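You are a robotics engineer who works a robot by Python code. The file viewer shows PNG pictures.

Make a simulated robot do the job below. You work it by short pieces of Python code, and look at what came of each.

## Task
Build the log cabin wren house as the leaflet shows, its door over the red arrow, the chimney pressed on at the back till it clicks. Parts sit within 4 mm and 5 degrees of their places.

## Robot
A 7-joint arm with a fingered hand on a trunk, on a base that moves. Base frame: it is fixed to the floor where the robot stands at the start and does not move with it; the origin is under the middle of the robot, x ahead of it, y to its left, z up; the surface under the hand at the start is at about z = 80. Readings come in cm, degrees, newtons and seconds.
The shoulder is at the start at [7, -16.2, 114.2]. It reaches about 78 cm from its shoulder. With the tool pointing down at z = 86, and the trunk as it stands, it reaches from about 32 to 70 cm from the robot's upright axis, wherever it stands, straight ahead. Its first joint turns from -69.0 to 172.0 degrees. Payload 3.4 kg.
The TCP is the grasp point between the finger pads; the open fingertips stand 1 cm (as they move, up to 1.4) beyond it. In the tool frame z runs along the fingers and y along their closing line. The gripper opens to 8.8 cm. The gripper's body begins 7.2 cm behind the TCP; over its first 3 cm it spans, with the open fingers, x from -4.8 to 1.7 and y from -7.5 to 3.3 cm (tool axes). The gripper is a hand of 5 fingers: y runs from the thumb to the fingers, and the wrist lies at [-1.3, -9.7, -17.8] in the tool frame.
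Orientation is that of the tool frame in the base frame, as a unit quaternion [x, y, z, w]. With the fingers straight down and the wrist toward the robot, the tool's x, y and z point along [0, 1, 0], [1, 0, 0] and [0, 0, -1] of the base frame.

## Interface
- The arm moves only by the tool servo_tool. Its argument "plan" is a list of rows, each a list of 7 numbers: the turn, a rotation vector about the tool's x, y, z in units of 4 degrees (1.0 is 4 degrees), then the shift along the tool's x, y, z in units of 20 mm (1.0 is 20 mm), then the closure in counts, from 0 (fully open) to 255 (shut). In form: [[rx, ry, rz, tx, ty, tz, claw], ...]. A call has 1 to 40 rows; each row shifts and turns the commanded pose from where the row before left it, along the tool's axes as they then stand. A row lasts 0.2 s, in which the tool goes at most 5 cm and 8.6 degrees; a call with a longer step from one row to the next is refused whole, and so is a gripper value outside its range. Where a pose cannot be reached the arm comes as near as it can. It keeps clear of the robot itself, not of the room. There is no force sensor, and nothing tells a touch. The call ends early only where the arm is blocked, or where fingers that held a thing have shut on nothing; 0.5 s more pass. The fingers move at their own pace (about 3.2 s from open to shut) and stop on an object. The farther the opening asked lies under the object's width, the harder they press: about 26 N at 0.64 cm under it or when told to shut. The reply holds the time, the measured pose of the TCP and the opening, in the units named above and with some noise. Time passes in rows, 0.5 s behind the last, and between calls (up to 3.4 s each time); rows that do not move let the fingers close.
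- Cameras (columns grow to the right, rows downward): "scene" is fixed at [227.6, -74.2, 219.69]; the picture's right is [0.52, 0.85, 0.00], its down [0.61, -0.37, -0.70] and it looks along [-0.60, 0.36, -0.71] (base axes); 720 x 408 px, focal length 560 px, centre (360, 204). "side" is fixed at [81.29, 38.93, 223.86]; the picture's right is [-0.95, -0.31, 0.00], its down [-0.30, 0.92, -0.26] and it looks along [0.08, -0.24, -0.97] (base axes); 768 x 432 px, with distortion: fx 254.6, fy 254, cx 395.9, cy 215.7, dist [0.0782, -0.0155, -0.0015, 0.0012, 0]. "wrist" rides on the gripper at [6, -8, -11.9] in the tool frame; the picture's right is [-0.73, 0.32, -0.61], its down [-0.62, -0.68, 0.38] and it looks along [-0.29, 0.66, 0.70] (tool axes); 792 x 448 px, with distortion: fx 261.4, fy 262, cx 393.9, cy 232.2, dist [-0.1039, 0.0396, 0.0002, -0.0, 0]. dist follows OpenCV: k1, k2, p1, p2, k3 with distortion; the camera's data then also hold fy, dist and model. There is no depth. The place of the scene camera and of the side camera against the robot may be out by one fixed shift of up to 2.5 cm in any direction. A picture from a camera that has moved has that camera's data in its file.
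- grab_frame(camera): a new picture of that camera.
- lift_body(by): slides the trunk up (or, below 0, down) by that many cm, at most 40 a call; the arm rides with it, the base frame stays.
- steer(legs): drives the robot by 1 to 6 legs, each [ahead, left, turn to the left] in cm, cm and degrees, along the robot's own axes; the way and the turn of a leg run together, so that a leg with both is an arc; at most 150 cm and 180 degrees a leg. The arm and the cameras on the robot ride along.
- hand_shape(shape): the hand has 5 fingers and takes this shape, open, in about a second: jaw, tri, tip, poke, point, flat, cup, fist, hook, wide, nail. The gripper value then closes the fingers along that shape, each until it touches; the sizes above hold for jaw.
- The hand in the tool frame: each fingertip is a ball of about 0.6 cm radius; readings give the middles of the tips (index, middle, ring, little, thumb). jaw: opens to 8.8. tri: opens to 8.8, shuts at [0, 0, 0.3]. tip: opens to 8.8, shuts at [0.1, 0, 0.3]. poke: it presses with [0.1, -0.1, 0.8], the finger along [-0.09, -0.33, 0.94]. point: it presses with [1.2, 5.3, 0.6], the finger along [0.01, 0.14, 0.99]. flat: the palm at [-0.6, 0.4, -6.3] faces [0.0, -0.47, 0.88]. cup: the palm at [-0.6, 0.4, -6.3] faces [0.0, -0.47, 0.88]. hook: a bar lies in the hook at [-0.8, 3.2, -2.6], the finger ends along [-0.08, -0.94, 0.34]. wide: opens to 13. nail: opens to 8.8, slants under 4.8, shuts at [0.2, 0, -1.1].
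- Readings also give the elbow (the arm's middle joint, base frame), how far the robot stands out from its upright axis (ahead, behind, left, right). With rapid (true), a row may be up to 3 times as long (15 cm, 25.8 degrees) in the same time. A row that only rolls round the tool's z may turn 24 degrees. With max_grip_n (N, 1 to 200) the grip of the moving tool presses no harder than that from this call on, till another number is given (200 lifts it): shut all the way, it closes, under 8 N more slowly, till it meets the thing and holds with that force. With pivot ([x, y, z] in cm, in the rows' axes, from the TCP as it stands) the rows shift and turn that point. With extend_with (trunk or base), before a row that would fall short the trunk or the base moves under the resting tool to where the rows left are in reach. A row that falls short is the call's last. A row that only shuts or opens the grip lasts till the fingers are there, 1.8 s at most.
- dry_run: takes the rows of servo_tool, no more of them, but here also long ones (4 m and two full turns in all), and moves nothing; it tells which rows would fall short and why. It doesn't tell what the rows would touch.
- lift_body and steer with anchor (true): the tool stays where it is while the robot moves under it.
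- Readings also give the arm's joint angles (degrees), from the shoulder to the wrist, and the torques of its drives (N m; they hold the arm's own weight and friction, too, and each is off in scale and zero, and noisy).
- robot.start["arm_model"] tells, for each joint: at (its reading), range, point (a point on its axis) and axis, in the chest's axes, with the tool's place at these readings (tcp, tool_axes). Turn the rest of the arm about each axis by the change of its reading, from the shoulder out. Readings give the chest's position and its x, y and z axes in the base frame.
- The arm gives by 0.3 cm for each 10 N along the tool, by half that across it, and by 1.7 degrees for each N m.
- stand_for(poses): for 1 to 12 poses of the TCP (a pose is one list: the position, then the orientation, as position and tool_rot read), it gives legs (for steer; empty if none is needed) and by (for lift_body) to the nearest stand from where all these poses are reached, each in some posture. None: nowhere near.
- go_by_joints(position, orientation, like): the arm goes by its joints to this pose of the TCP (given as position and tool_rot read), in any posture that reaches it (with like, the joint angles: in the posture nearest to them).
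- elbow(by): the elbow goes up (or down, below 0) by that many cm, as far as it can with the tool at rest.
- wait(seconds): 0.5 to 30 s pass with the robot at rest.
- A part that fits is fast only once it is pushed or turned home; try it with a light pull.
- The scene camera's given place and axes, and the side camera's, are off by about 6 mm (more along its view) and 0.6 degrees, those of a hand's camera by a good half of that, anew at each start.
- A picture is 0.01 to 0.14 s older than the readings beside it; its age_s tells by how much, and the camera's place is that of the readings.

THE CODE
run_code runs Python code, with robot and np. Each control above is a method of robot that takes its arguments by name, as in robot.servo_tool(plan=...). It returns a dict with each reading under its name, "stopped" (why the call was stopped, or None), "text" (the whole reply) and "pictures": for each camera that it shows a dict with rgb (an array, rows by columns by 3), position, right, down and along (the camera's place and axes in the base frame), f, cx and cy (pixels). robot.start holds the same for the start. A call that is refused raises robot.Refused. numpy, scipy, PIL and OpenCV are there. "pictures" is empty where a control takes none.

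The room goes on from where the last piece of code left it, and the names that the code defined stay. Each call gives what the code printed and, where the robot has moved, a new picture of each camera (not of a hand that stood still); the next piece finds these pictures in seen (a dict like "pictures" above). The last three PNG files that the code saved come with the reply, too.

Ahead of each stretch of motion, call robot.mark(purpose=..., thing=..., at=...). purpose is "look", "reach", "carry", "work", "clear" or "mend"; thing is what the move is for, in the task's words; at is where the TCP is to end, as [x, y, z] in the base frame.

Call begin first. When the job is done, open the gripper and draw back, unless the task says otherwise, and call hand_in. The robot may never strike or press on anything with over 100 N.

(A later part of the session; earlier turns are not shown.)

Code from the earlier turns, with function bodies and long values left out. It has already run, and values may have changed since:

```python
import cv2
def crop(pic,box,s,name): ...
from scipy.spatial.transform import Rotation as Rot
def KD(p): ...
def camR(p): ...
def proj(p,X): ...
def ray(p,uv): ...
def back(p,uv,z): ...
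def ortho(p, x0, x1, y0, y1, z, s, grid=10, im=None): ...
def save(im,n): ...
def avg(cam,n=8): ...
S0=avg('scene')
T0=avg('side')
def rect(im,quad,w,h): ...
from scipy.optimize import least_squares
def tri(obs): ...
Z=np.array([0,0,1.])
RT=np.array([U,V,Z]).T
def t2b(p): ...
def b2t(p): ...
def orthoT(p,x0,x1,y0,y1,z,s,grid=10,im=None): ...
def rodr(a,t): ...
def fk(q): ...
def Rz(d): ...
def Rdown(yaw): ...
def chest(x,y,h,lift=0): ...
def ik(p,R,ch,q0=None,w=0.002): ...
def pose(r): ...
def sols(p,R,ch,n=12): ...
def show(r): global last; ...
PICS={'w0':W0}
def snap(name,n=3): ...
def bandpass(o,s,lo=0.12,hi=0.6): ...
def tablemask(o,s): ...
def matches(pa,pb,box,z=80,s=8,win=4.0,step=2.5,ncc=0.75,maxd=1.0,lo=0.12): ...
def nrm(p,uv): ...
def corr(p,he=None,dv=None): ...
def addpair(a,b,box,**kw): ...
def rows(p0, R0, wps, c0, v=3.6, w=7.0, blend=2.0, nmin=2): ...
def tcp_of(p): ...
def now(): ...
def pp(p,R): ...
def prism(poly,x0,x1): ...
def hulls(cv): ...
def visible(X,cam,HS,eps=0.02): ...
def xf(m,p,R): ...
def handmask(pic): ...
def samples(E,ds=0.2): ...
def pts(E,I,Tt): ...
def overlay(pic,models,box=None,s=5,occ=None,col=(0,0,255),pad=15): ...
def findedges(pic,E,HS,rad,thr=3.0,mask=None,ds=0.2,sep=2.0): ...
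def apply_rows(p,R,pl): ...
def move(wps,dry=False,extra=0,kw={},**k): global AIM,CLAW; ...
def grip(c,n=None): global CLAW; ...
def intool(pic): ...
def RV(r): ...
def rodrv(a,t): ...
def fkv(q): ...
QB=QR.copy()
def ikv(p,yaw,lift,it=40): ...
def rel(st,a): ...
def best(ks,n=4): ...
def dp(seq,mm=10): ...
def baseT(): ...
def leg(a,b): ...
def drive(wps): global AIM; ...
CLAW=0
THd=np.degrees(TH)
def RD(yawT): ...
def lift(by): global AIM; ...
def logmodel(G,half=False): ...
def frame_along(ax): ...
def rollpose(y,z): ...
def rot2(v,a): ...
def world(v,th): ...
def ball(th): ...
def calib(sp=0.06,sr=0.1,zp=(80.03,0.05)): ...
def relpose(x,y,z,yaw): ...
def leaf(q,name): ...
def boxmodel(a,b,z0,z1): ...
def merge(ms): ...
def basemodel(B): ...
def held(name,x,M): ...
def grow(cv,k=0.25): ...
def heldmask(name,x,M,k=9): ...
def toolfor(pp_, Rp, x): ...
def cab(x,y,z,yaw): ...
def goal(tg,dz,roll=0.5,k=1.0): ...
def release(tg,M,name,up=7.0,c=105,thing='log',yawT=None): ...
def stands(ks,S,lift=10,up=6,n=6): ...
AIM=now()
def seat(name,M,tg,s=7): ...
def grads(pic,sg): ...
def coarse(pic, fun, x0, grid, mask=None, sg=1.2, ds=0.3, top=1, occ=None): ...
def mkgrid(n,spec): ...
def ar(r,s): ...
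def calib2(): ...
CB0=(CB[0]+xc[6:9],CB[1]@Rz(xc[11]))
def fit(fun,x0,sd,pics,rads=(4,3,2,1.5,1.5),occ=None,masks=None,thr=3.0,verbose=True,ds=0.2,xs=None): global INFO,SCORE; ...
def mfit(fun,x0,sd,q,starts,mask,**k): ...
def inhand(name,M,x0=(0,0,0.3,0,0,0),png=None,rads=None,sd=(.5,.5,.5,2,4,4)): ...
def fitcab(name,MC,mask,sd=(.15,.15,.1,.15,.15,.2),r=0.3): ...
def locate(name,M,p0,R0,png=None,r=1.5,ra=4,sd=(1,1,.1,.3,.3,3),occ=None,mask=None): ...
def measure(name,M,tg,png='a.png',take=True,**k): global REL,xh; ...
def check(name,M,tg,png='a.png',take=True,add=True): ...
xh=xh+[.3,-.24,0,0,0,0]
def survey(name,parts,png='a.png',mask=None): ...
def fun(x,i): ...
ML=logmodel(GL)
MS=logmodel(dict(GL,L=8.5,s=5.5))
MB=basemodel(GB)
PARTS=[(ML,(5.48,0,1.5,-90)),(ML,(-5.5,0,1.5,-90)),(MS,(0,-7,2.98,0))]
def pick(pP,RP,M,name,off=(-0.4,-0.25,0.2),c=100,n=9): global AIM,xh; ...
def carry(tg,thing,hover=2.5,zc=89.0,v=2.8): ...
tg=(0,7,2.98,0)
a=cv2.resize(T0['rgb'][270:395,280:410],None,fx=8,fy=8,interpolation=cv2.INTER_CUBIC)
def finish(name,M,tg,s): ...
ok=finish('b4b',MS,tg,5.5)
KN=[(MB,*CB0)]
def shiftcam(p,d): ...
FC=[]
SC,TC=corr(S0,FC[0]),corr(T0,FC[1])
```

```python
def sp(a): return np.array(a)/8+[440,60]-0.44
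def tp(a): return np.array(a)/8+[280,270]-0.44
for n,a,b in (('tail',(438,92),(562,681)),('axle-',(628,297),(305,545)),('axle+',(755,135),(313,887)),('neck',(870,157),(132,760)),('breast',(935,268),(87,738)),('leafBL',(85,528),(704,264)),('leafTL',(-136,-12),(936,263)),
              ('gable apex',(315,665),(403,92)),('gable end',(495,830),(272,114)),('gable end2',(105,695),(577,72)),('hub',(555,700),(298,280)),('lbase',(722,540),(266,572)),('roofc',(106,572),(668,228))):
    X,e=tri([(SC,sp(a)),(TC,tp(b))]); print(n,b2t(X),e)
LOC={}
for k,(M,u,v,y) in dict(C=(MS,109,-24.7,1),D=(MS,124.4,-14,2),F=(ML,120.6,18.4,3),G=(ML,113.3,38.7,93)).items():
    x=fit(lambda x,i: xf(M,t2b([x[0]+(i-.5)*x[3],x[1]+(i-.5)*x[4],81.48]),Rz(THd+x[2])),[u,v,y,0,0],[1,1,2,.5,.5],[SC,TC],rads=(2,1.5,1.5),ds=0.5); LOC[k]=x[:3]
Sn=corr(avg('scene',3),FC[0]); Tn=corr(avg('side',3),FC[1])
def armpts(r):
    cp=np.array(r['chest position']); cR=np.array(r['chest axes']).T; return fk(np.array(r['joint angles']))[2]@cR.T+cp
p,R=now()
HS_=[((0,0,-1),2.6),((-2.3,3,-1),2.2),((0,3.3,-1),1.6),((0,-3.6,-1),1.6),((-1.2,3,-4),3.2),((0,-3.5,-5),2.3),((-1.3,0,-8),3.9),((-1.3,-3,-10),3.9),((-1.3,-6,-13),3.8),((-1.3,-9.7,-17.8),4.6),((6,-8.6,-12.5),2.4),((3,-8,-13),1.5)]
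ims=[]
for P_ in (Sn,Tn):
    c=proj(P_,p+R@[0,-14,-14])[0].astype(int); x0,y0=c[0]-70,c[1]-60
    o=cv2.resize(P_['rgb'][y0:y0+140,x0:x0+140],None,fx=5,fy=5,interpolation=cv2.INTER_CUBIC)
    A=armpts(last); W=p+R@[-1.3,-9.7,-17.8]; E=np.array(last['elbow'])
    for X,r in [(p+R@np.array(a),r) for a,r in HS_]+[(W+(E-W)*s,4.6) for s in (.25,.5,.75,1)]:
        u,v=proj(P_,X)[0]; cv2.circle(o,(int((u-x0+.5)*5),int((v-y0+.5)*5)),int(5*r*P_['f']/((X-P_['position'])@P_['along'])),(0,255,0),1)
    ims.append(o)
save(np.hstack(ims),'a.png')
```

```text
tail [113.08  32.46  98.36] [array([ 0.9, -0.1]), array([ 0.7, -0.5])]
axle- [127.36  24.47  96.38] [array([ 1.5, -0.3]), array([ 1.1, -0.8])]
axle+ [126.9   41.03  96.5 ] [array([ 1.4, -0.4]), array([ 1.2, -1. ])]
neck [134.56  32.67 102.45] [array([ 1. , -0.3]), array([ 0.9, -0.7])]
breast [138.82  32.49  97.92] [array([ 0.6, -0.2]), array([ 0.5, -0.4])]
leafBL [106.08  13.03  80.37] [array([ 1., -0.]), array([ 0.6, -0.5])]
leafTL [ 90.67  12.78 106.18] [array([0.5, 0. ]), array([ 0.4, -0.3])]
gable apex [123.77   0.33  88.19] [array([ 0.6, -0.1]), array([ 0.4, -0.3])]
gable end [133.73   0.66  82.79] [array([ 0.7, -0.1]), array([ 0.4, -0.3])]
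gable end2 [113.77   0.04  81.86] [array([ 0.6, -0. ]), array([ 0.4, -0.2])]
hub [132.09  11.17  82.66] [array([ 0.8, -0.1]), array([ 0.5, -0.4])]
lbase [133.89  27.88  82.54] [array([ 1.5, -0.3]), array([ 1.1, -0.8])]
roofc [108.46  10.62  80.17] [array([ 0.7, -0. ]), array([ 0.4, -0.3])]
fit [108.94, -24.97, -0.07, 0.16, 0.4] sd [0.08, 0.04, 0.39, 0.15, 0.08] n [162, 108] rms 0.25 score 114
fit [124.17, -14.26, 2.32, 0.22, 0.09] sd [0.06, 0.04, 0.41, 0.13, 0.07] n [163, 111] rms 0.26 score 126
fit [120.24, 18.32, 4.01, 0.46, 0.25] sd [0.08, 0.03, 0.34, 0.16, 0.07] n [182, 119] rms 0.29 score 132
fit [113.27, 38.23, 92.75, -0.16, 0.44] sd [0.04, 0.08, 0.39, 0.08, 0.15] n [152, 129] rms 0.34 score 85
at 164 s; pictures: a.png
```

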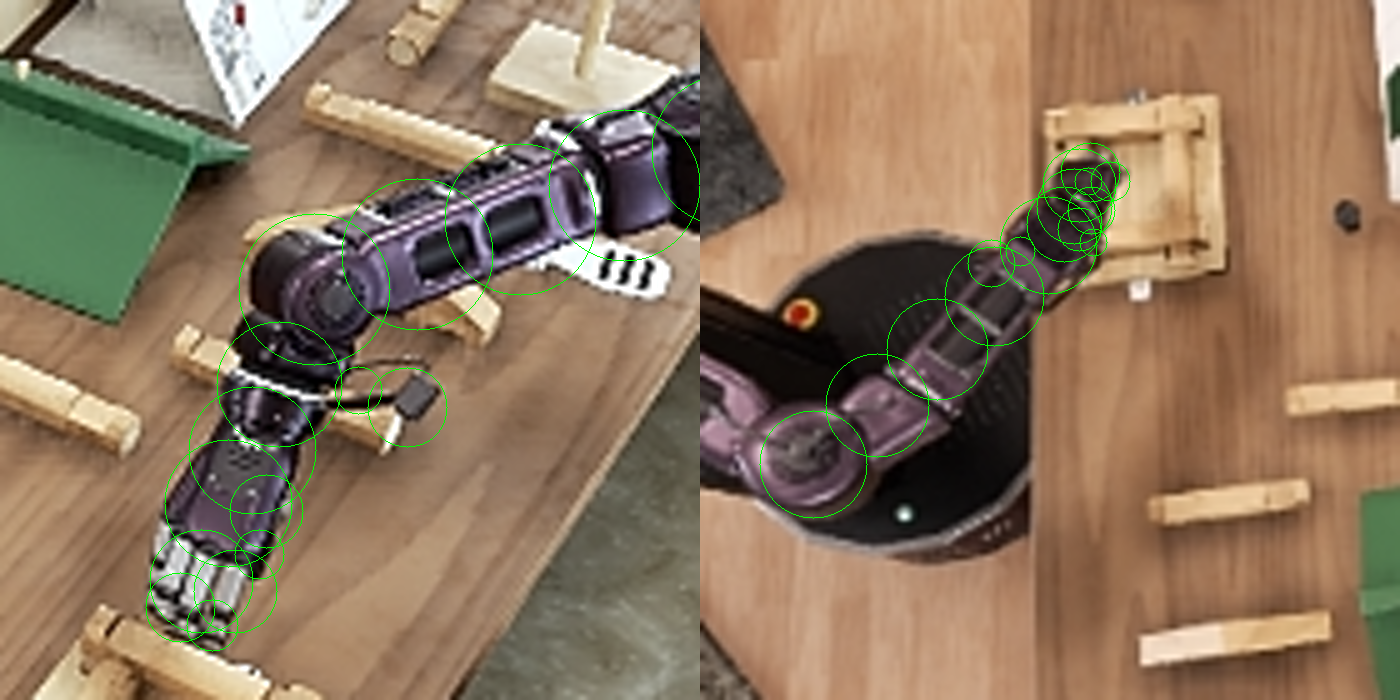

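```python
HS_[10]=((6.3,-8.9,-12.8),2.0)
def ikR(p,Rr,lift,it=50):
    cp,cR=chest(0,0,0,lift); pl=(p-cp)@cR; Rl=cR.T@Rr; yaw=np.degrees(np.arctan2(Rr[:,1,1],Rr[:,0,1]))
    q=np.stack([np.interp(yaw,[-45,0,45,90,135],a) for a in zip([50,50,-95,110,-10,-70,130],[52,51,-93,110,14,-60,84],[45,55,-70,100,60,-40,0],[52,48,-80,80,106,-52,-75],[55,45,-85,70,120,-70,-120])],1)
    mid=QB.mean(1); hw=(QB[:,1]-QB[:,0])/2
    for k in range(it):
        a,b,P_,A_=fkv(q)
        e=np.c_[pl-a,Rot.from_matrix(Rl@b.transpose(0,2,1)).as_rotvec()*20]
        J=np.concatenate([np.cross(A_,a[:,None]-P_),A_*20],2).transpose(0,2,1)
        Ji=J.transpose(0,2,1)@np.linalg.inv(J@J.transpose(0,2,1)+np.eye(6)*0.5)
        g=-0.15*((q-mid)/hw)**5*(k<it-6)
        dq=(Ji@e[...,None])[...,0]+g-(Ji@(J@g[...,None]))[...,0]
        dq*=np.minimum(1,0.3/np.abs(dq).max(1,keepdims=True).clip(1e-9)); q=np.clip(q+np.degrees(dq),QB[:,0],QB[:,1])
    m=np.minimum(q-QB[:,0],QB[:,1]-q).min(1); m[np.linalg.norm(e,axis=1)>0.1]=-1
    wr=P_[:,5]; cl=np.hypot(np.maximum(wr[:,0]-15,0),np.maximum(np.abs(wr[:,1])-12,0))
    return q,np.minimum(m,(cl-7)*3),P_[:,3]@cR.T+cp
OB=[((u,32.5,z),r) for u,z,r in ((113.3,98.4,.5),(115,98.2,1.4),(117,97.8,2.3),(119.5,97.4,3),(122,97,3.4),(125,96.8,3.6),(128,96.8,3.6),(131,96.8,3.6),(134,97,3.4),(136.5,97.5,2.6),(134.6,100.7,2))]
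OB+=[((127.2,v,96.4),.6) for v in np.arange(24.8,41,1)]+[((127,32.5,z),1) for z in range(82,94,2)]+[((123.8+d,.3,86.7-abs(d)*.6),1.9) for d in range(-10,11,2)]+[((u,-1.5,88.5),1.5) for u in range(90,110,2)]+[((132+d,11+d*.15,81.5),1.8) for d in range(-10,11,2)]
OC=np.array([o[0] for o in OB]); ORr=np.array([o[1] for o in OB])
def clear(pT,RT_,elb=None,extra=[]):
    S=[(pT+RT_@np.array(a),r) for a,r in HS_[4:]+extra]
    if elb is not None: W=pT+RT_@[-1.3,-9.7,-17.8]; S+=[(W+(elb-W)*s,4.6) for s in (.2,.4,.6,.8,1)]
    C=np.array([s[0] for s in S]); r=np.array([s[1] for s in S])
    d=np.linalg.norm(C[:,None]-OC[None],axis=2)-r[:,None]-ORr[None]
    dl=np.where((C[:,1]>9)&(C[:,1]<59),(C[:,0]-106)*.86+(C[:,2]-80)*.51-r,99)
    return np.minimum(d.min(1),dl)
def RTool(yaw,lean=0,roll=0): return Rdown(yaw)@RV([0,lean,0])@RV([roll,0,0])   # in the table frame; lean>0: wrist toward tool -x
def search(poses,S,lift,n=4):
    ms=[];el=[]
    for pT,R_ in poses:
        p,_=rel(S,(*pT,0)); Rb=Rot.from_euler('z',S[:,2:3],degrees=True).as_matrix()
        q,m,e=ikR(p,Rb.transpose(0,2,1)@R_,lift); ms.append(m); el.append(np.einsum('nij,nj->ni',Rb,e)+np.c_[S[:,:2],np.zeros(len(S))])
    ms=np.array(ms)
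    for j in np.argsort(-ms.min(0))[:n]: print('  lift',lift,S[j],ms[:,j].round(0),'clear',[round(clear(np.array(pT),R_,e[j]).min(),1) for (pT,R_),e in zip(poses,el)])
print(RTool(183,20)@[0,0,-10])
for y,l in ((274,0),(94,0),(94,15)): print('F',y,l,clear(np.array([120.2,18.3,81.7]),RTool(y,l)))
for y,l,v in ((183,0,40.7),(183,15,40.7),(183,20,40.7),(183,25,40.7),(3,0,36)): print('G',y,l,clear(np.array([113.2,v,81.8]),RTool(y,l)))
SF=np.array([(u,v,h) for u in (162,165,168,172) for v in range(-45,11,3) for h in range(100,181,10)],float)
for l in (8,15):
  print('F lean',l)
  for lf in (10,20): search([((120.2,18.3,z),RTool(94,l)) for z in (81.7,93)],SF,lf)
SG=np.array([(u,v,h) for u in (162,166,170,175,180) for v in range(0,60,4) for h in range(140,221,10)],float)
print('G'); search([((113.2,40.7,81.8),RTool(183,20)),((109,42,107),RTool(183,20))],SG,10,8)
```

```text
[-0.18  3.42  9.4 ]
F 274 0 [ 2.63  9.3   6.66  5.61  1.99 -2.37 -0.27  1.57]
F 94 0 [ 7.62  3.49  6.39  6.09  7.92  8.9  10.23 10.58]
F 94 15 [ 7.37  3.28  5.81  5.42  7.1   8.51 10.01  9.91]
G 183 0 [ 3.32  8.5   6.81  4.76  3.26  0.49 -2.    1.17]
G 183 15 [3.05 9.46 6.83 7.26 5.45 2.9  0.62 4.12]
G 183 20 [2.93 9.83 6.64 8.12 6.16 3.98 1.8  4.44]
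G 183 25 [ 2.8  10.03  6.42  8.98  6.93  5.12  2.51  4.96]
G 3 0 [6.09 4.35 2.9  2.92 2.97 3.32 3.71 5.23]
F lean 8
  lift 10 [162. -45. 180.] [35. 23.] clear [np.float64(3.4), np.float64(2.6)]
  lift 10 [165. -45. 180.] [20. 23.] clear [np.float64(3.4), np.float64(2.6)]
  lift 10 [162. -42. 180.] [33. 19.] clear [np.float64(3.4), np.float64(2.6)]
  lift 10 [162. -45. 170.] [27. 19.] clear [np.float64(3.4), np.float64(2.6)]
  lift 20 [162. -36. 180.] [34. 20.] clear [np.float64(3.4), np.float64(2.6)]
  lift 20 [162. -39. 180.] [20. 26.] clear [np.float64(3.4), np.float64(2.6)]
  lift 20 [165. -36. 180.] [19. 20.] clear [np.float64(3.4), np.float64(2.6)]
  lift 20 [162. -36. 170.] [24. 16.] clear [np.float64(3.4), np.float64(2.6)]
F lean 15
  lift 10 [162. -45. 180.] [36. 31.] clear [np.float64(3.3), np.float64(2.2)]
  lift 10 [165. -45. 180.] [28. 29.] clear [np.float64(3.3), np.float64(2.2)]
  lift 10 [162. -42. 180.] [39. 27.] clear [np.float64(3.3), np.float64(2.2)]
  lift 10 [165. -42. 180.] [39. 25.] clear [np.float64(3.3), np.float64(2.2)]
  lift 20 [162. -39. 180.] [27. 31.] clear [np.float64(3.3), np.float64(2.2)]
  lift 20 [162. -36. 180.] [38. 26.] clear [np.float64(3.3), np.float64(2.2)]
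  lift 20 [165. -36. 180.] [27. 25.] clear [np.float64(3.3), np.float64(2.2)]
  lift 20 [162. -36. 170.] [31. 21.] clear [np.float64(3.3), np.float64(2.2)]
G
  lift 10 [170.  36. 220.] [28. 31.] clear [np.float64(1.8), np.float64(12.2)]
  lift 10 [170.  40. 220.] [34. 27.] clear [np.float64(1.8), np.float64(12.2)]
  lift 10 [175.  40. 220.] [27. 28.] clear [np.float64(1.8), np.float64(12.2)]
  lift 10 [170.  36. 210.] [31. 26.] clear [np.float64(1.8), np.float64(12.2)]
  lift 10 [166.  32. 210.] [29. 26.] clear [np.float64(1.8), np.float64(12.2)]
  lift 10 [180.  24. 190.] [27. 26.] clear [np.float64(1.8), np.float64(12.2)]
  lift 10 [170.  32. 200.] [28. 26.] clear [np.float64(1.8), np.float64(12.2)]
  lift 10 [166.  28. 200.] [26. 29.] clear [np.float64(1.8), np.float64(12.2)]
at 164 s; pictures: none, as the robot has not moved
```

```python
SF=np.array([(u,v,h) for u in (162,165,168,172,176,180) for v in range(-60,-14,3) for h in range(150,221,10)],float)
for l in (8,15):
    print(l)
    search([((120.2,18.3,z),RTool(94,l)) for z in (81.7,93)],SF,10,5)
    search([((120.2,18.3,z),RTool(94,l)) for z in (81.7,93)]+[((129,-52.4,z),RTool(184,l)) for z in (86.3,92)],SF,10)
SB=np.array([(u,v,h) for u in range(170,200,3) for v in range(-70,-20,4) for h in range(160,221,10)],float)
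SB=SB[np.hypot(SB[:,0]-168,SB[:,1]+42)<22]
print('back'); search([((129,-52.4,z),RTool(184,10)) for z in (86.3,92)],SB,10,6)
```

```text
8
  lift 10 [165. -39. 200.] [35. 36.] clear [np.float64(3.4), np.float64(2.6)]
  lift 10 [176. -27. 220.] [35. 36.] clear [np.float64(3.4), np.float64(2.6)]
  lift 10 [172. -33. 210.] [37. 34.] clear [np.float64(3.4), np.float64(2.6)]
  lift 10 [162. -45. 190.] [35. 34.] clear [np.float64(3.4), np.float64(2.6)]
  lift 10 [162. -39. 200.] [33. 39.] clear [np.float64(3.4), np.float64(2.6)]
  lift 10 [180. -27. 190.] [20.  7. 12.  8.] clear [np.float64(3.4), np.float64(2.6), np.float64(31.7), np.float64(33.5)]
  lift 10 [180. -27. 200.] [24.  9.  8.  7.] clear [np.float64(3.4), np.float64(2.6), np.float64(30.1), np.float64(33.3)]
  lift 10 [180. -15. 220.] [21. 11. 10.  7.] clear [np.float64(3.4), np.float64(2.6), np.float64(30.7), np.float64(33.4)]
  lift 10 [180. -21. 210.] [20.  8.  8.  6.] clear [np.float64(3.4), np.float64(2.6), np.float64(30.2), np.float64(33.3)]
15
  lift 10 [165. -42. 190.] [35. 35.] clear [np.float64(3.3), np.float64(2.2)]
  lift 10 [176. -33. 210.] [34. 38.] clear [np.float64(3.3), np.float64(2.2)]
  lift 10 [162. -42. 190.] [34. 38.] clear [np.float64(3.3), np.float64(2.2)]
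  lift 10 [172. -39. 200.] [33. 37.] clear [np.float64(3.3), np.float64(2.2)]
  lift 10 [180. -27. 220.] [33. 39.] clear [np.float64(3.3), np.float64(2.2)]
  lift 10 [180. -30. 190.] [22. 13. 15. 10.] clear [np.float64(3.3), np.float64(2.2), np.float64(28.6), np.float64(30.3)]
  lift 10 [180. -27. 190.] [24.  9. 16. 10.] clear [np.float64(3.3), np.float64(2.2), np.float64(29.4), np.float64(30.6)]
  lift 10 [180. -24. 200.] [21.  9. 14.  9.] clear [np.float64(3.3), np.float64(2.2), np.float64(28.2), np.float64(30.0)]
  lift 10 [180. -18. 210.] [18.  9. 14.  9.] clear [np.float64(3.3), np.float64(2.2), np.float64(28.5), np.float64(30.1)]
back
  lift 10 [185. -54. 220.] [33. 26.] clear [np.float64(40.3), np.float64(41.9)]
  lift 10 [188. -50. 220.] [31. 26.] clear [np.float64(38.9), np.float64(40.2)]
  lift 10 [185. -54. 210.] [28. 23.] clear [np.float64(37.6), np.float64(38.9)]
  lift 10 [182. -58. 210.] [30. 23.] clear [np.float64(39.1), np.float64(40.7)]
  lift 10 [185. -50. 220.] [27. 22.] clear [np.float64(37.4), np.float64(38.9)]
  lift 10 [182. -58. 200.] [27. 21.] clear [np.float64(37.0), np.float64(38.3)]
at 164 s; pictures: none, as the robot has not moved
```

```python
def RB_(yaw,lean=0,roll=0): return RT@RTool(yaw,lean,roll)
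def pathclear(wps,extra=[],**k):
    pl=rows(*AIM,wps,CLAW,**k); out=[]
    for i in range(len(pl)):
        p,R=apply_rows(*AIM,pl[:i+1]); out.append(clear(b2t(p),RT.T@R,extra=HS_[:4]+extra).min())
    print('clearance',np.round(out,1)); return min(out)
robot.mark(purpose='reach',thing='third long log',at=t2b([120.2,18.3,81.7]).tolist())
drive([(179,-29,192)]); AIM=now(); snap('f20')
wps=[(t2b([124,2,94]),RB_(150,10),95),(t2b([120.7,17,92.5]),RB_(94,15),95),(t2b([120.7,18.5,87]),RB_(94,15),95,2.0)]
assert pathclear(wps,v=3.0)>1.5
move(wps,v=3.0)
snap('f21',5)
pF,RF=locate('f21',ML,t2b([120.2,18.3,81.48]),Rz(THd+184),'b.png')
```

```text
[[  3.47 -17.95 -15.5 ]]
t 165.8 stop None | p [123.27  36.43  92.74] T [127.6  -15.52  92.74] yaw -78.18 zax [-0.0, 0.002, -1.0] w 5.59
   q [56.4, 64.3, -70.5, 93.9, 102.5, -52.7, -49.2] base [175.34, 44.64, -144.5] chest [175.43, 44.51, 123.9]
   baseT [ 178.65  -28.67 -167.9 ] aim err [ 0.34 -0.48  0.08] [ 0.23 -0.07  0.12]
clearance [11.  10.3  9.6  9.1  8.6  8.   7.2  6.2  5.4  4.6  4.2  3.9  3.8  3.7  3.7  3.9  4.2  4.8  5.4  5.9  6.7  6.3  4.8  3.4  2.7  2.9  2.7  2.6]
t 171.7 stop None | p [103.5   65.05  86.79] T [120.82  18.6   86.79] yaw 117.54 zax [-0.23, -0.12, -0.966] w 5.59
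   q [44.5, 65.9, -64.0, 64.0, 37.8, -63.7, 117.4] base [175.34, 44.64, -144.5] chest [175.28, 44.77, 123.86]
   err T [ 0.19  0.36 -0.29] [0.06 0.   0.22] 28 rows
fit [0.57, -0.02, -0.09, 0.05, 0.16, -0.01] sd [0.01, 0.01, 0.01, 0.21, 0.19, 0.07] n [376] rms 0.39 score 262 of [261, 262, 198, 202, 209]
   at T [119.63  18.28  81.39] ypr [-176.01    0.16    0.05]
at 172 s; pictures: scene, wrist, side, b.png
```

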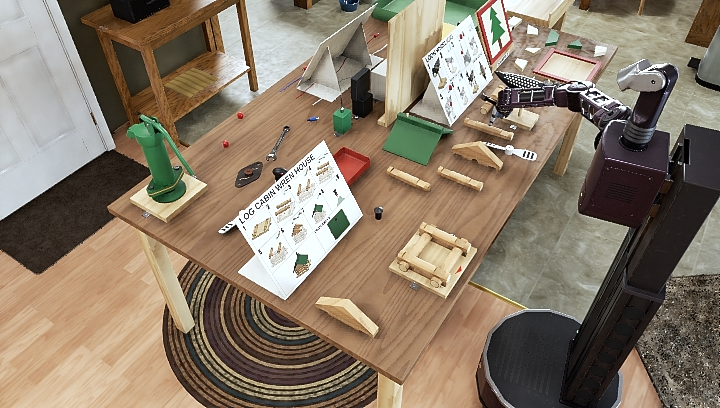

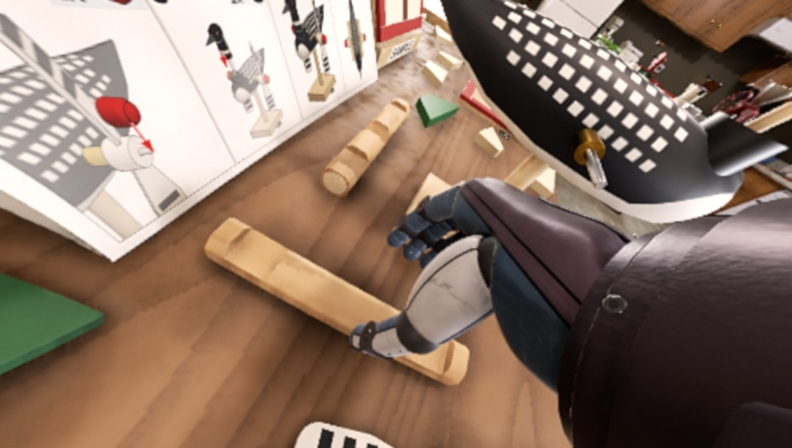

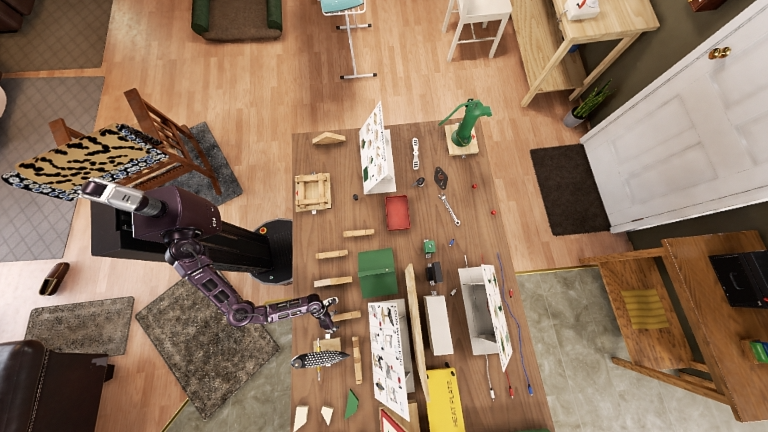

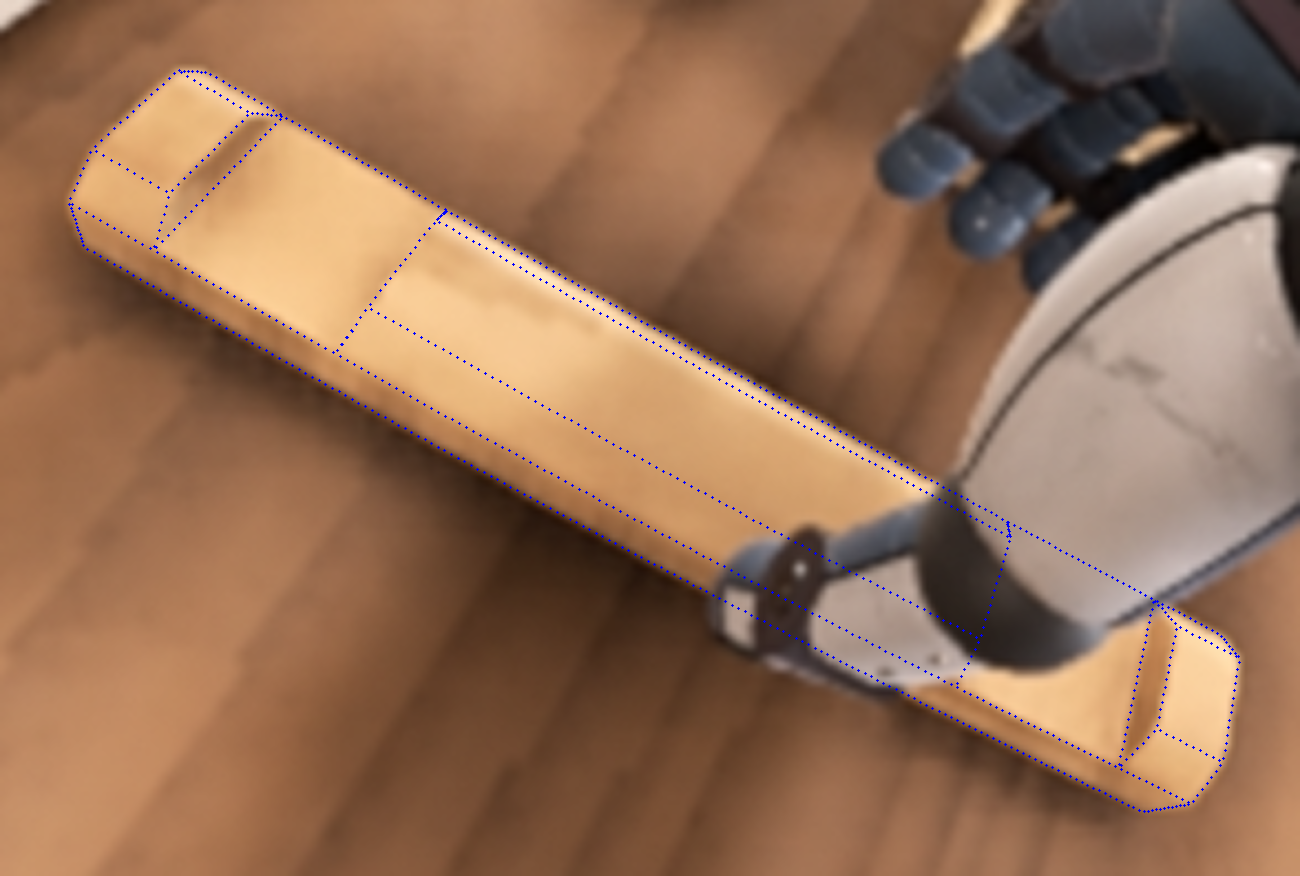

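```python
pG,RG=locate('f21',ML,t2b([113.2,38.2,81.45]),Rz(THd+272.7),'c.png',r=0.9,ra=2)
q=corr(PICS['f21']); print('axle',*[(b2t(X),e) for X,e in [tri([(q,[602,183]),(TC,tp((305,545))),(SC,sp((628,297)))])]], 'leaf',b2t(back(q,[[116,260],[378,77]],80.03)))
def pick(pP,RP,M,name,off=(-0.4,-0.25,0.2),c=100,n=9,lean=0,up=3.2):
    global AIM,xh
    p,R=now(); e=p-AIM[0]
    Rg=frame_along(np.r_[RP[:2,0],0]); g=pP-Rg@np.array(off)-0.8*e; Rg=Rg@RV([0,lean,0]); o=RV([0,-lean,0])@off
    move([(g+[0,0,up],Rg,c-5),(g,Rg,c,1.5)],v=2.0,blend=1)
    snap(name,2); xh=inhand(name,M,x0=(*o,0,-lean,0))
    assert np.abs(xh[:3]-o).max()<0.45 and np.abs(xh[3:]+[0,lean,0]).max()<4
    grip(255,n); xh[1]=-0.33+xh[0]*0.04; xh[5]=2.5
    assert last['gripper_width']>1.5
def logsph(x): return [(x[:3]+RV(x[3:6])@[s,0,0],1.7) for s in np.arange(-9,9.1,1.5)]
pF[2]=81.43
pick(pF,RF,ML,'f22',off=(-0.5,-.25,0.33),lean=15)
tg=(-5.5,0,4.45,-90)
pt,Rt=toolfor(*cab(tg[0],tg[1],tg[2]+2.5,tg[3]),np.r_[xh[:3],0,-15,2.5])
robot.mark(purpose='carry',thing='third long log',at=(pt-[0,0,2.5]).tolist())
p,R=AIM
wps=[(p+t2b([0,-.5,9]),R,255,2.2),(t2b([121,12,93.3]),RB_(100,15),255),(t2b([124,-10,93.3]),RB_(130,15),255),(np.r_[pt[:2],91],Rt,255),(pt,Rt,255,1.5)]
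assert pathclear(wps,extra=logsph(xh),v=2.8)>1.2
move(wps,v=2.8)
measure('f23',ML,tg)
```

```text
fit [-0.1, -1.19, -0.12, -0.17, 0.36, 0.74] sd [0.08, 0.02, 0.06, 0.28, 0.14, 0.11] n [403] rms 0.39 score 133 of [132, 133, 132, 133, 133]
   at T [112.01  38.24  81.33] ypr [-86.56   0.36  -0.17]
axle (array([127.24,  24.68,  96.11]), [array([5.8, 2.2]), array([ 1.6, -0.5]), array([ 1.2, -0.1])]) leaf [[105.64  13.05  80.03]
 [103.86  56.6   80.03]]
t 173.1 stop None | p [101.99  64.03  81.75] T [119.03  18.26  81.75] yaw 117.54 zax [-0.23, -0.12, -0.966] w 5.48
   q [44.8, 54.7, -63.9, 45.1, 35.6, -55.1, 113.6] base [175.34, 44.64, -144.5] chest [175.28, 44.76, 123.86]
   err T [ 0.04  0.19 -0.21] [ 0.15 -0.02  0.04] 5 rows
fit [-0.6, -0.32, 0.13, 0.05, -15.14, 0.23] sd [0.01, 0.01, 0.01, 0.24, 0.14, 0.07] n [293] rms 0.35 score 202 of [202, 202, 202, 202, 202]
t 175.2 stop None | p [102.    64.03  81.77] T [119.04  18.25  81.77] yaw 117.54 zax [-0.23, -0.12, -0.966] w 2.3
   q [44.8, 54.7, -63.9, 45.1, 35.6, -55.2, 113.6] base [175.34, 44.64, -144.5] chest [175.28, 44.76, 123.86]
   tips [[0.51, 1.54, 0.39], [-1.04, 1.56, 0.33]] [0.08, -2.17, 0.3]
clearance [ 2.8  3.9  4.   3.9  4.1  5.   6.6  6.1  4.7  3.8  2.8  2.9  2.9  3.5  4.9  6.8  9.  10.7 12.5 14.4 16.4 18.5 20.6 22.9 25.2 27.6 30.  32.5 35.  37.5 39.6
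 40.1 40.1]
t 182.9 stop None | p [139.23   2.72  88.72] T [128.86 -52.8   88.72] yaw -152.54 zax [0.117, -0.236, -0.965] w 2.11
   q [79.1, 1.8, -113.2, 79.8, 37.7, -59.2, 117.0] base [175.34, 44.64, -144.5] chest [175.37, 44.56, 123.91]
   err T [-0.04  0.11 -0.13] [-0.3   0.06  0.02] 33 rows
fit [-0.6, -0.38, 0.17, 1.22, -14.8, 2.6] sd [0.01, 0.01, 0.01, 0.3, 0.14, 0.08] n [276] rms 0.40 score 193 of [193, 193, 193, 192, 193]
fit [0.1, 0.01, -0.09, 0.52, 0.25, -0.08] sd [0.0, 0.0, 0.01, 0.06, 0.09, 0.03] n [506] rms 0.43 score 279 of [279, 279, 279]
PART off [-0.14  0.15  2.4 ] ang [-0.99 -1.4   0.17] | by readings [-0.01  0.1   2.34]
at 183 s; pictures: scene, wrist, side, c.png, a.png
```

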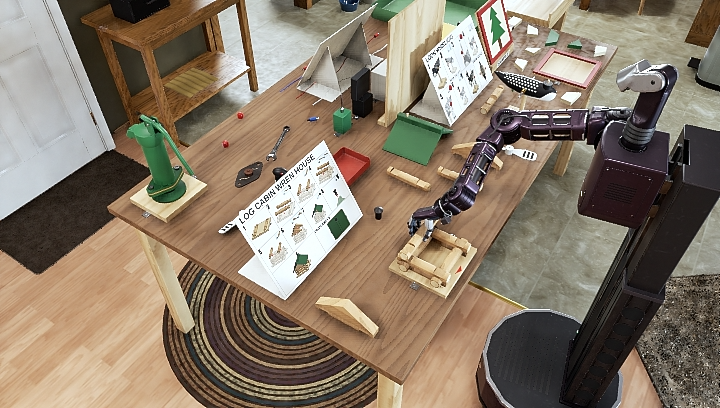

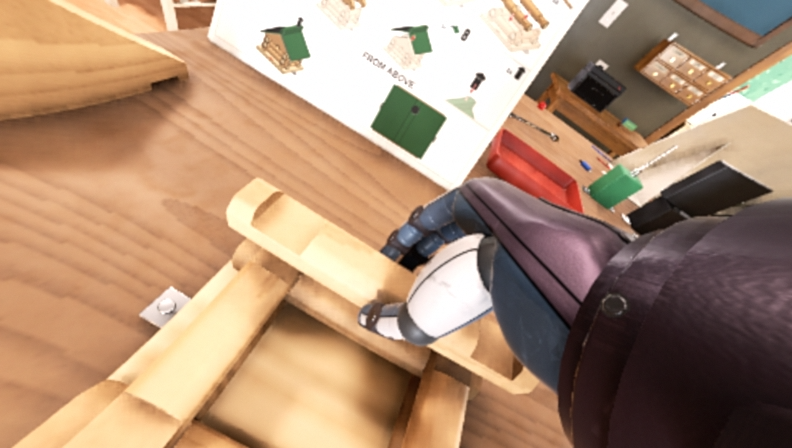

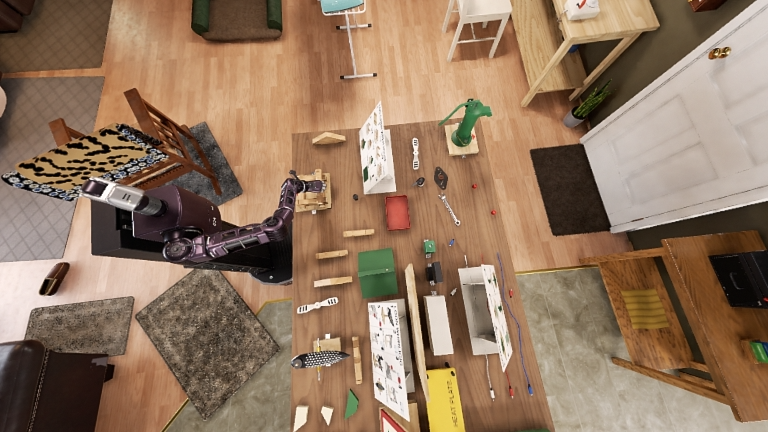

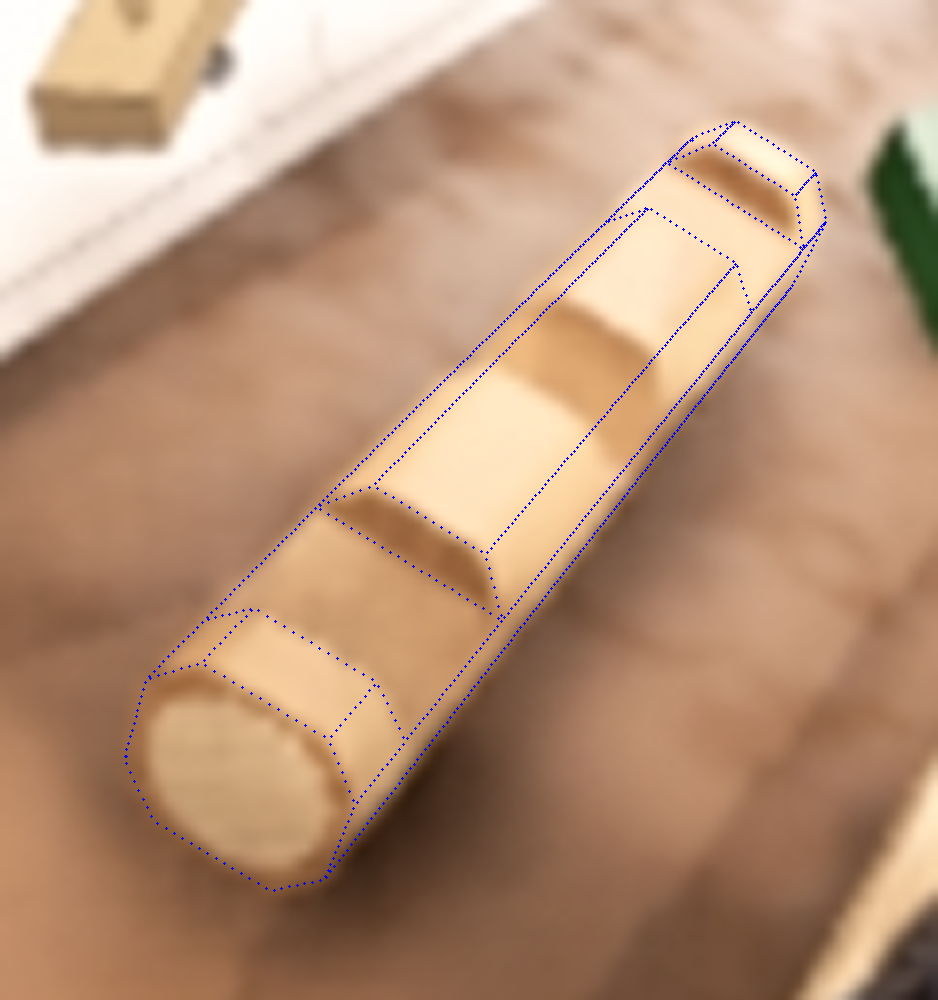

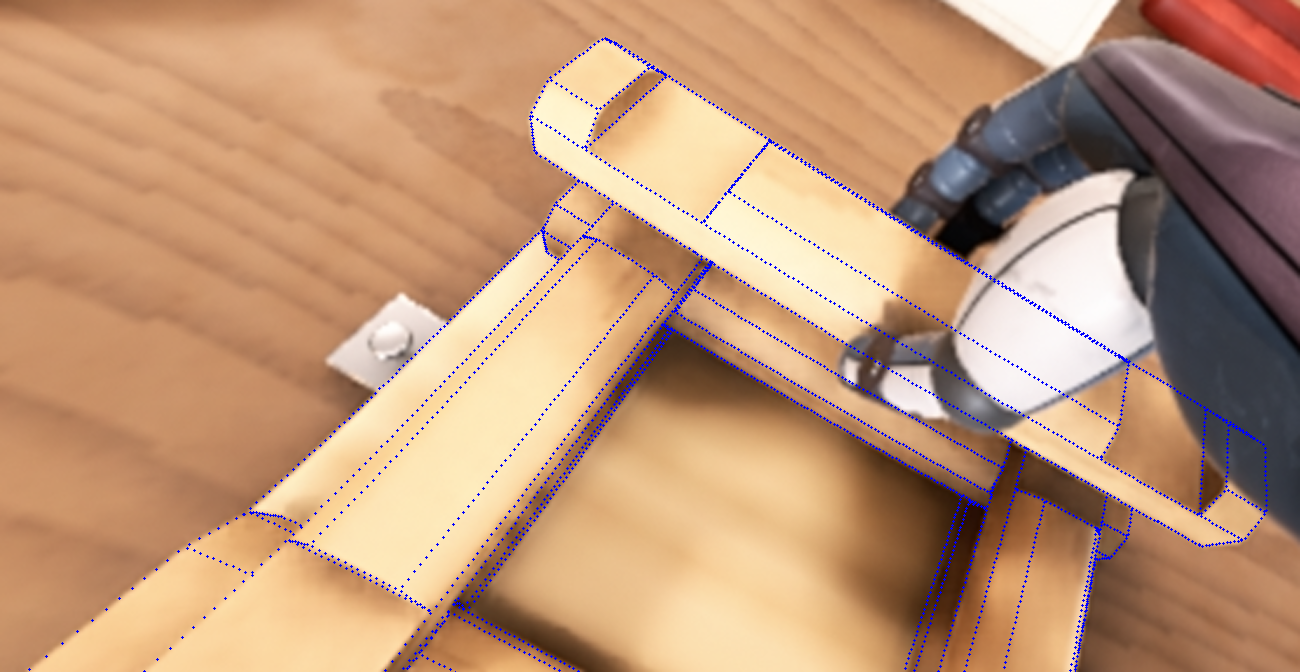

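```python
def release(tg,M,name,up=7.0,c=105,thing='log',R2=None):
    p,R=AIM
    robot.mark(purpose='clear',thing=thing,at=(p+[0,0,up]).tolist())
    grip(c)
    if R2 is None: R2=Rdown(np.degrees(np.arctan2(R[1,1],R[0,1])))
    move([(p+[0,0,3],R,c),(p+[0,0,up],R2,c-10)],v=2.2)
    PARTS.append((M,tg))
    return check(name,M,tg)
def seat(name,M,tg,s=7):
    move([(*goal(tg,1.15,k=.8),255,1.0),(*goal(tg,0.6,k=.8),255,0.5)],v=1.0,blend=0)
    off,ang=measure(name+'a',M,tg)
    lat=0 if tg[3] else 1
    worst=max(abs(off[lat])+abs(np.radians(ang[2]))*s,abs(off[1-lat]))
    print('worst',round(worst,2))
    if worst>0.27: return False
    return finish(name+'b',M,tg,s)
ok=seat('f24',ML,tg)
if ok: release(tg,ML,'f25',thing='third long log',up=7,R2=RB_(184,18))
```

```text
t 184.1 stop None | p [139.33   2.84  87.1 ] T [129.   -52.73  87.1 ] yaw -152.64 zax [0.101, -0.224, -0.969] w 2.2
   q [76.9, 0.6, -114.0, 77.4, 35.9, -59.1, 117.1] base [175.34, 44.64, -144.5] chest [175.38, 44.58, 123.92]
   err T [-0.13  0.22  0.16] [-0.05  0.01  0.06] 4 rows
fit [-0.58, -0.37, 0.13, 1.95, -14.15, 3.82] sd [0.01, 0.01, 0.01, 0.32, 0.14, 0.08] n [279] rms 0.42 score 186 of [186, 185, 185, 185, 185]
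fit [-0.02, -0.06, 0.07, 0.54, 0.23, -0.15] sd [0.0, 0.0, 0.01, 0.06, 0.1, 0.04] n [418] rms 0.47 score 219 of [219, 219, 219]
PART off [0.03 0.17 0.76] ang [-0.61 -1.78 -0.96] | by readings [0.02 0.08 0.86]
worst 0.17
t 185.0 stop None | p [139.29   2.69  86.39] T [128.9  -52.85  86.39] yaw -152.13 zax [0.094, -0.225, -0.97] w 2.21
   q [75.9, 0.2, -114.4, 76.3, 34.4, -58.6, 117.2] base [175.34, 44.64, -144.5] chest [175.38, 44.56, 123.92]
   err T [-0.09  0.35 -0.02] [-0.22  0.1  -0.03] 4 rows
fit [-0.58, -0.35, 0.14, 1.53, -14.28, 3.24] sd [0.01, 0.01, 0.01, 0.4, 0.15, 0.09] n [264] rms 0.43 score 140 of [140, 140, 140, 140, 140]
fit [0.01, 0.06, -0.12, 0.47, 0.26, -0.2] sd [0.0, 0.0, 0.01, 0.06, 0.09, 0.04] n [400] rms 0.44 score 202 of [201, 202, 201]
PART off [-0.01  0.04  0.04] ang [-0.23 -0.68  0.09] | by readings [ 0.02  0.08 -0.06]
t 186.3 stop None | p [139.23   2.73  86.39] T [128.86 -52.79  86.39] yaw -152.13 zax [0.094, -0.225, -0.97] w 5.19
   q [75.8, 0.1, -114.4, 76.1, 34.5, -58.5, 117.1] base [175.34, 44.64, -144.5] chest [175.38, 44.56, 123.92]
   tips [[0.6, 3.16, 0.27], [-0.88, 3.25, 0.31]] [-0.04, -3.32, 0.15]
t 187.7 stop None | p [139.24   2.7   93.23] T [128.86 -52.82  93.23] yaw -152.79 zax [0.138, -0.278, -0.95] w 5.37
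   q [83.0, 5.1, -109.7, 86.8, 39.5, -61.8, 117.6] base [175.34, 44.64, -144.5] chest [175.21, 44.48, 123.94]
   err T [-0.01  0.39 -0.01] [-0.06  0.29 -0.13] 5 rows
fit [0.04, -0.01, 0.0, 0.29, 0.02, -0.21, 0.04, 0.03, 0.06, -0.25, -0.17, 0.08] sd [0.01, 0.0, 0.01, 0.07, 0.09, 0.04, 0.01, 0.02, 0.02, 0.31, 0.48, 0.12] n [837] rms 0.40 score 436
SEAT off [0.04 0.03 0.06] ang [-0.25 -0.17  0.08]
at 188 s; pictures: scene, wrist, side, a.png
```

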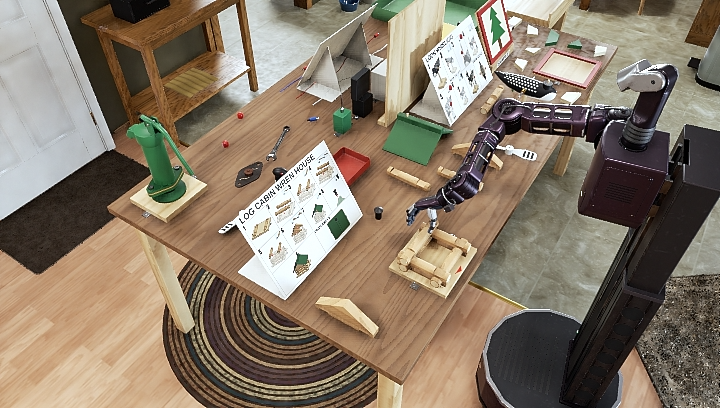

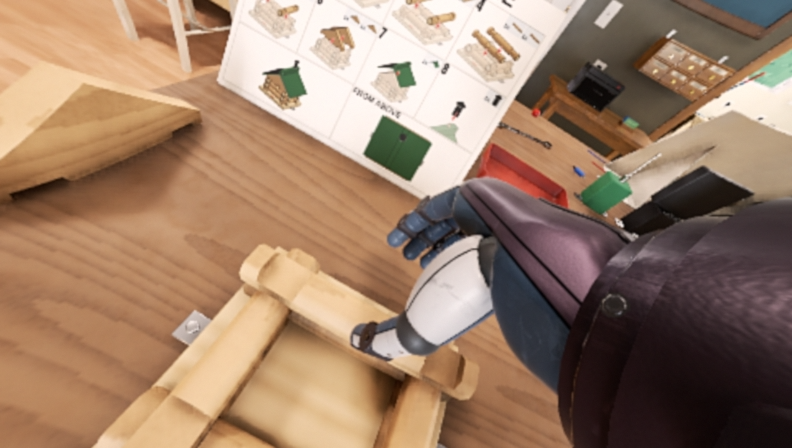

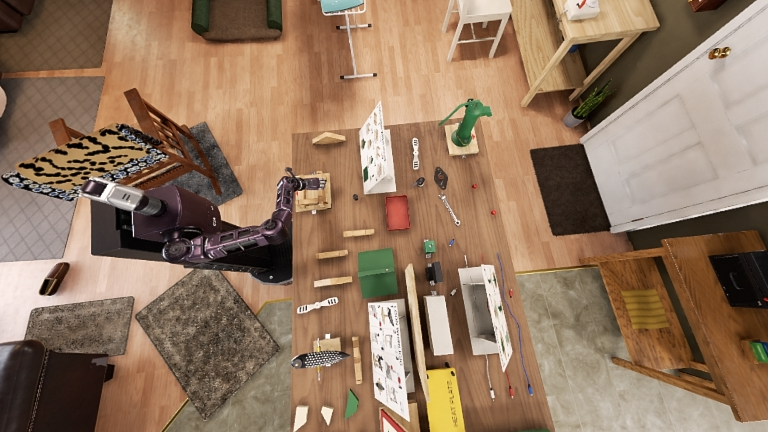

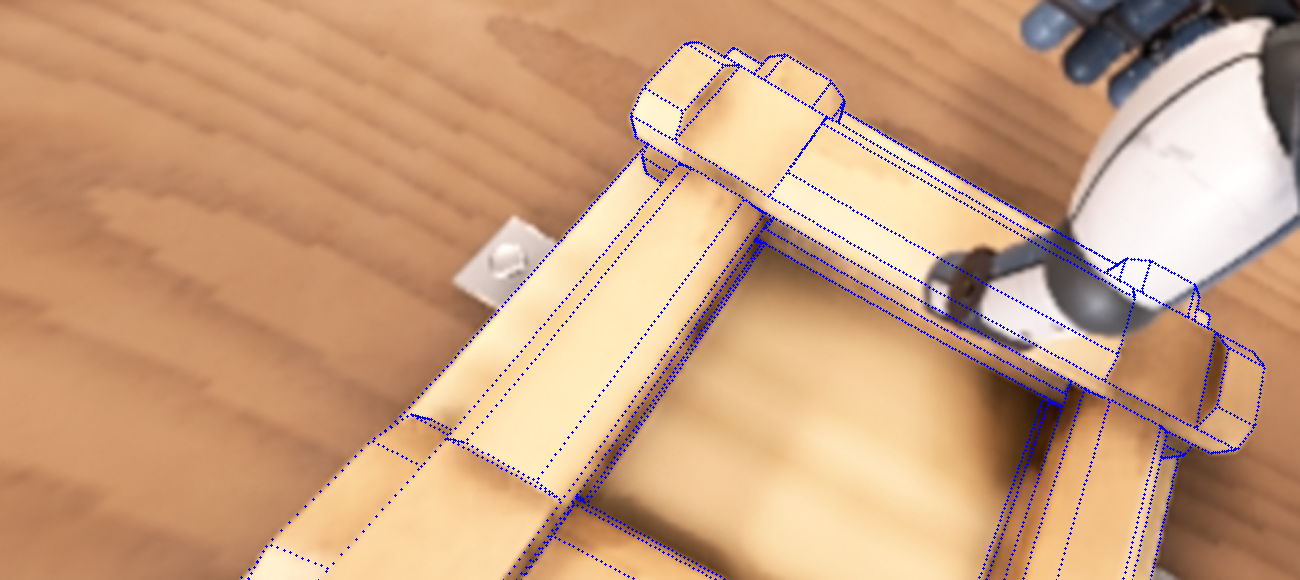

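```python
KN+=[(ML,np.r_[pF[:2],81.48],Rz(THd+4)),(ML,np.r_[pG[:2],81.48],Rz(THd+93.4))]
FC=[]
for P_ in (S0,T0):
    X=[];UV=[]
    for M,p,R in KN:
        x=coarse(P_,lambda x,i: xf(M,p+t2b([x[0],x[1],0]),R),np.zeros(2),mkgrid(2,{0:ar(3,.25),1:ar(3.5,.25)}),sg=0.7,ds=0.5)[0][0]
        X.append(p); UV.append(proj(P_,p+t2b([*x,0]))[0])
    s=least_squares(lambda h: np.r_[(proj(corr(P_,h),np.array(X))-UV).ravel()/0.5,h[:3]/0.6,h[3:]/1.5],np.zeros(6),loss='soft_l1'); FC.append(s.x); print(s.x,s.fun[:14])
SC,TC=corr(S0,FC[0]),corr(T0,FC[1])
for n,a,b in (('tail',(438,92),(562,681)),('axle-',(628,297),(305,545)),('axle+',(755,135),(313,887)),('neck',(870,157),(132,760)),('breast',(935,268),(87,738)),('leafTL',(-136,-12),(936,263)),('gable apex',(315,665),(403,92))):
    X,e=tri([(SC,sp(a)),(TC,tp(b))]); print(n,b2t(X),e)
q=corr(PICS['f21']); o=cv2.resize(q['rgb'],None,fx=1.8,fy=1.8)
for c,r in OB[:11]:
    c=t2b(np.array(c)+[-0.7,0,0]); d=c-q['position']; d/=np.linalg.norm(d); a=np.cross(d,Z); a/=np.linalg.norm(a); b=np.cross(a,d); t=np.linspace(0,6.3,30)[:,None]
    cv2.polylines(o,[(proj(q,c+r*(a*np.cos(t)+b*np.sin(t)))*1.8).astype(np.int32)],False,(0,255,0),1)
save(o,'a.png')
```

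```text
[ 0.1   0.36  0.34  0.43 -0.33 -0.55] [ 0.43 -0.49 -0.21  0.02 -0.24  0.42 -0.52 -0.34  0.58  0.67 -0.01  0.26  0.06 -0.48]
[ 0.03 -0.4  -0.14  1.24  1.21 -0.16] [-0.84 -0.06  0.55  4.99  0.44 -0.32 -1.38  0.07 -0.33 -0.13  0.66 -0.28  0.31 -0.06]
tail [112.51  32.65  98.12] [array([-0.4,  0.1]), array([-0.3,  0.3])]
axle- [126.87  24.79  96.04] [array([ 0.3, -0.1]), array([ 0.3, -0.2])]
axle+ [126.31  41.45  96.09] [array([ 0.1, -0. ]), array([ 0.1, -0.1])]
neck [134.05  33.14 102.02] [array([-0.1,  0. ]), array([-0.1,  0.1])]
breast [138.34  32.99  97.46] [array([-0.6,  0.2]), array([-0.5,  0.3])]
leafTL [ 90.24  12.65 106.23] [array([-0.6, -0. ]), array([-0.4,  0.3])]
gable apex [123.42   0.46  88.01] [array([-0.2,  0. ]), array([-0.1,  0.1])]
at 188 s; pictures: a.png
```

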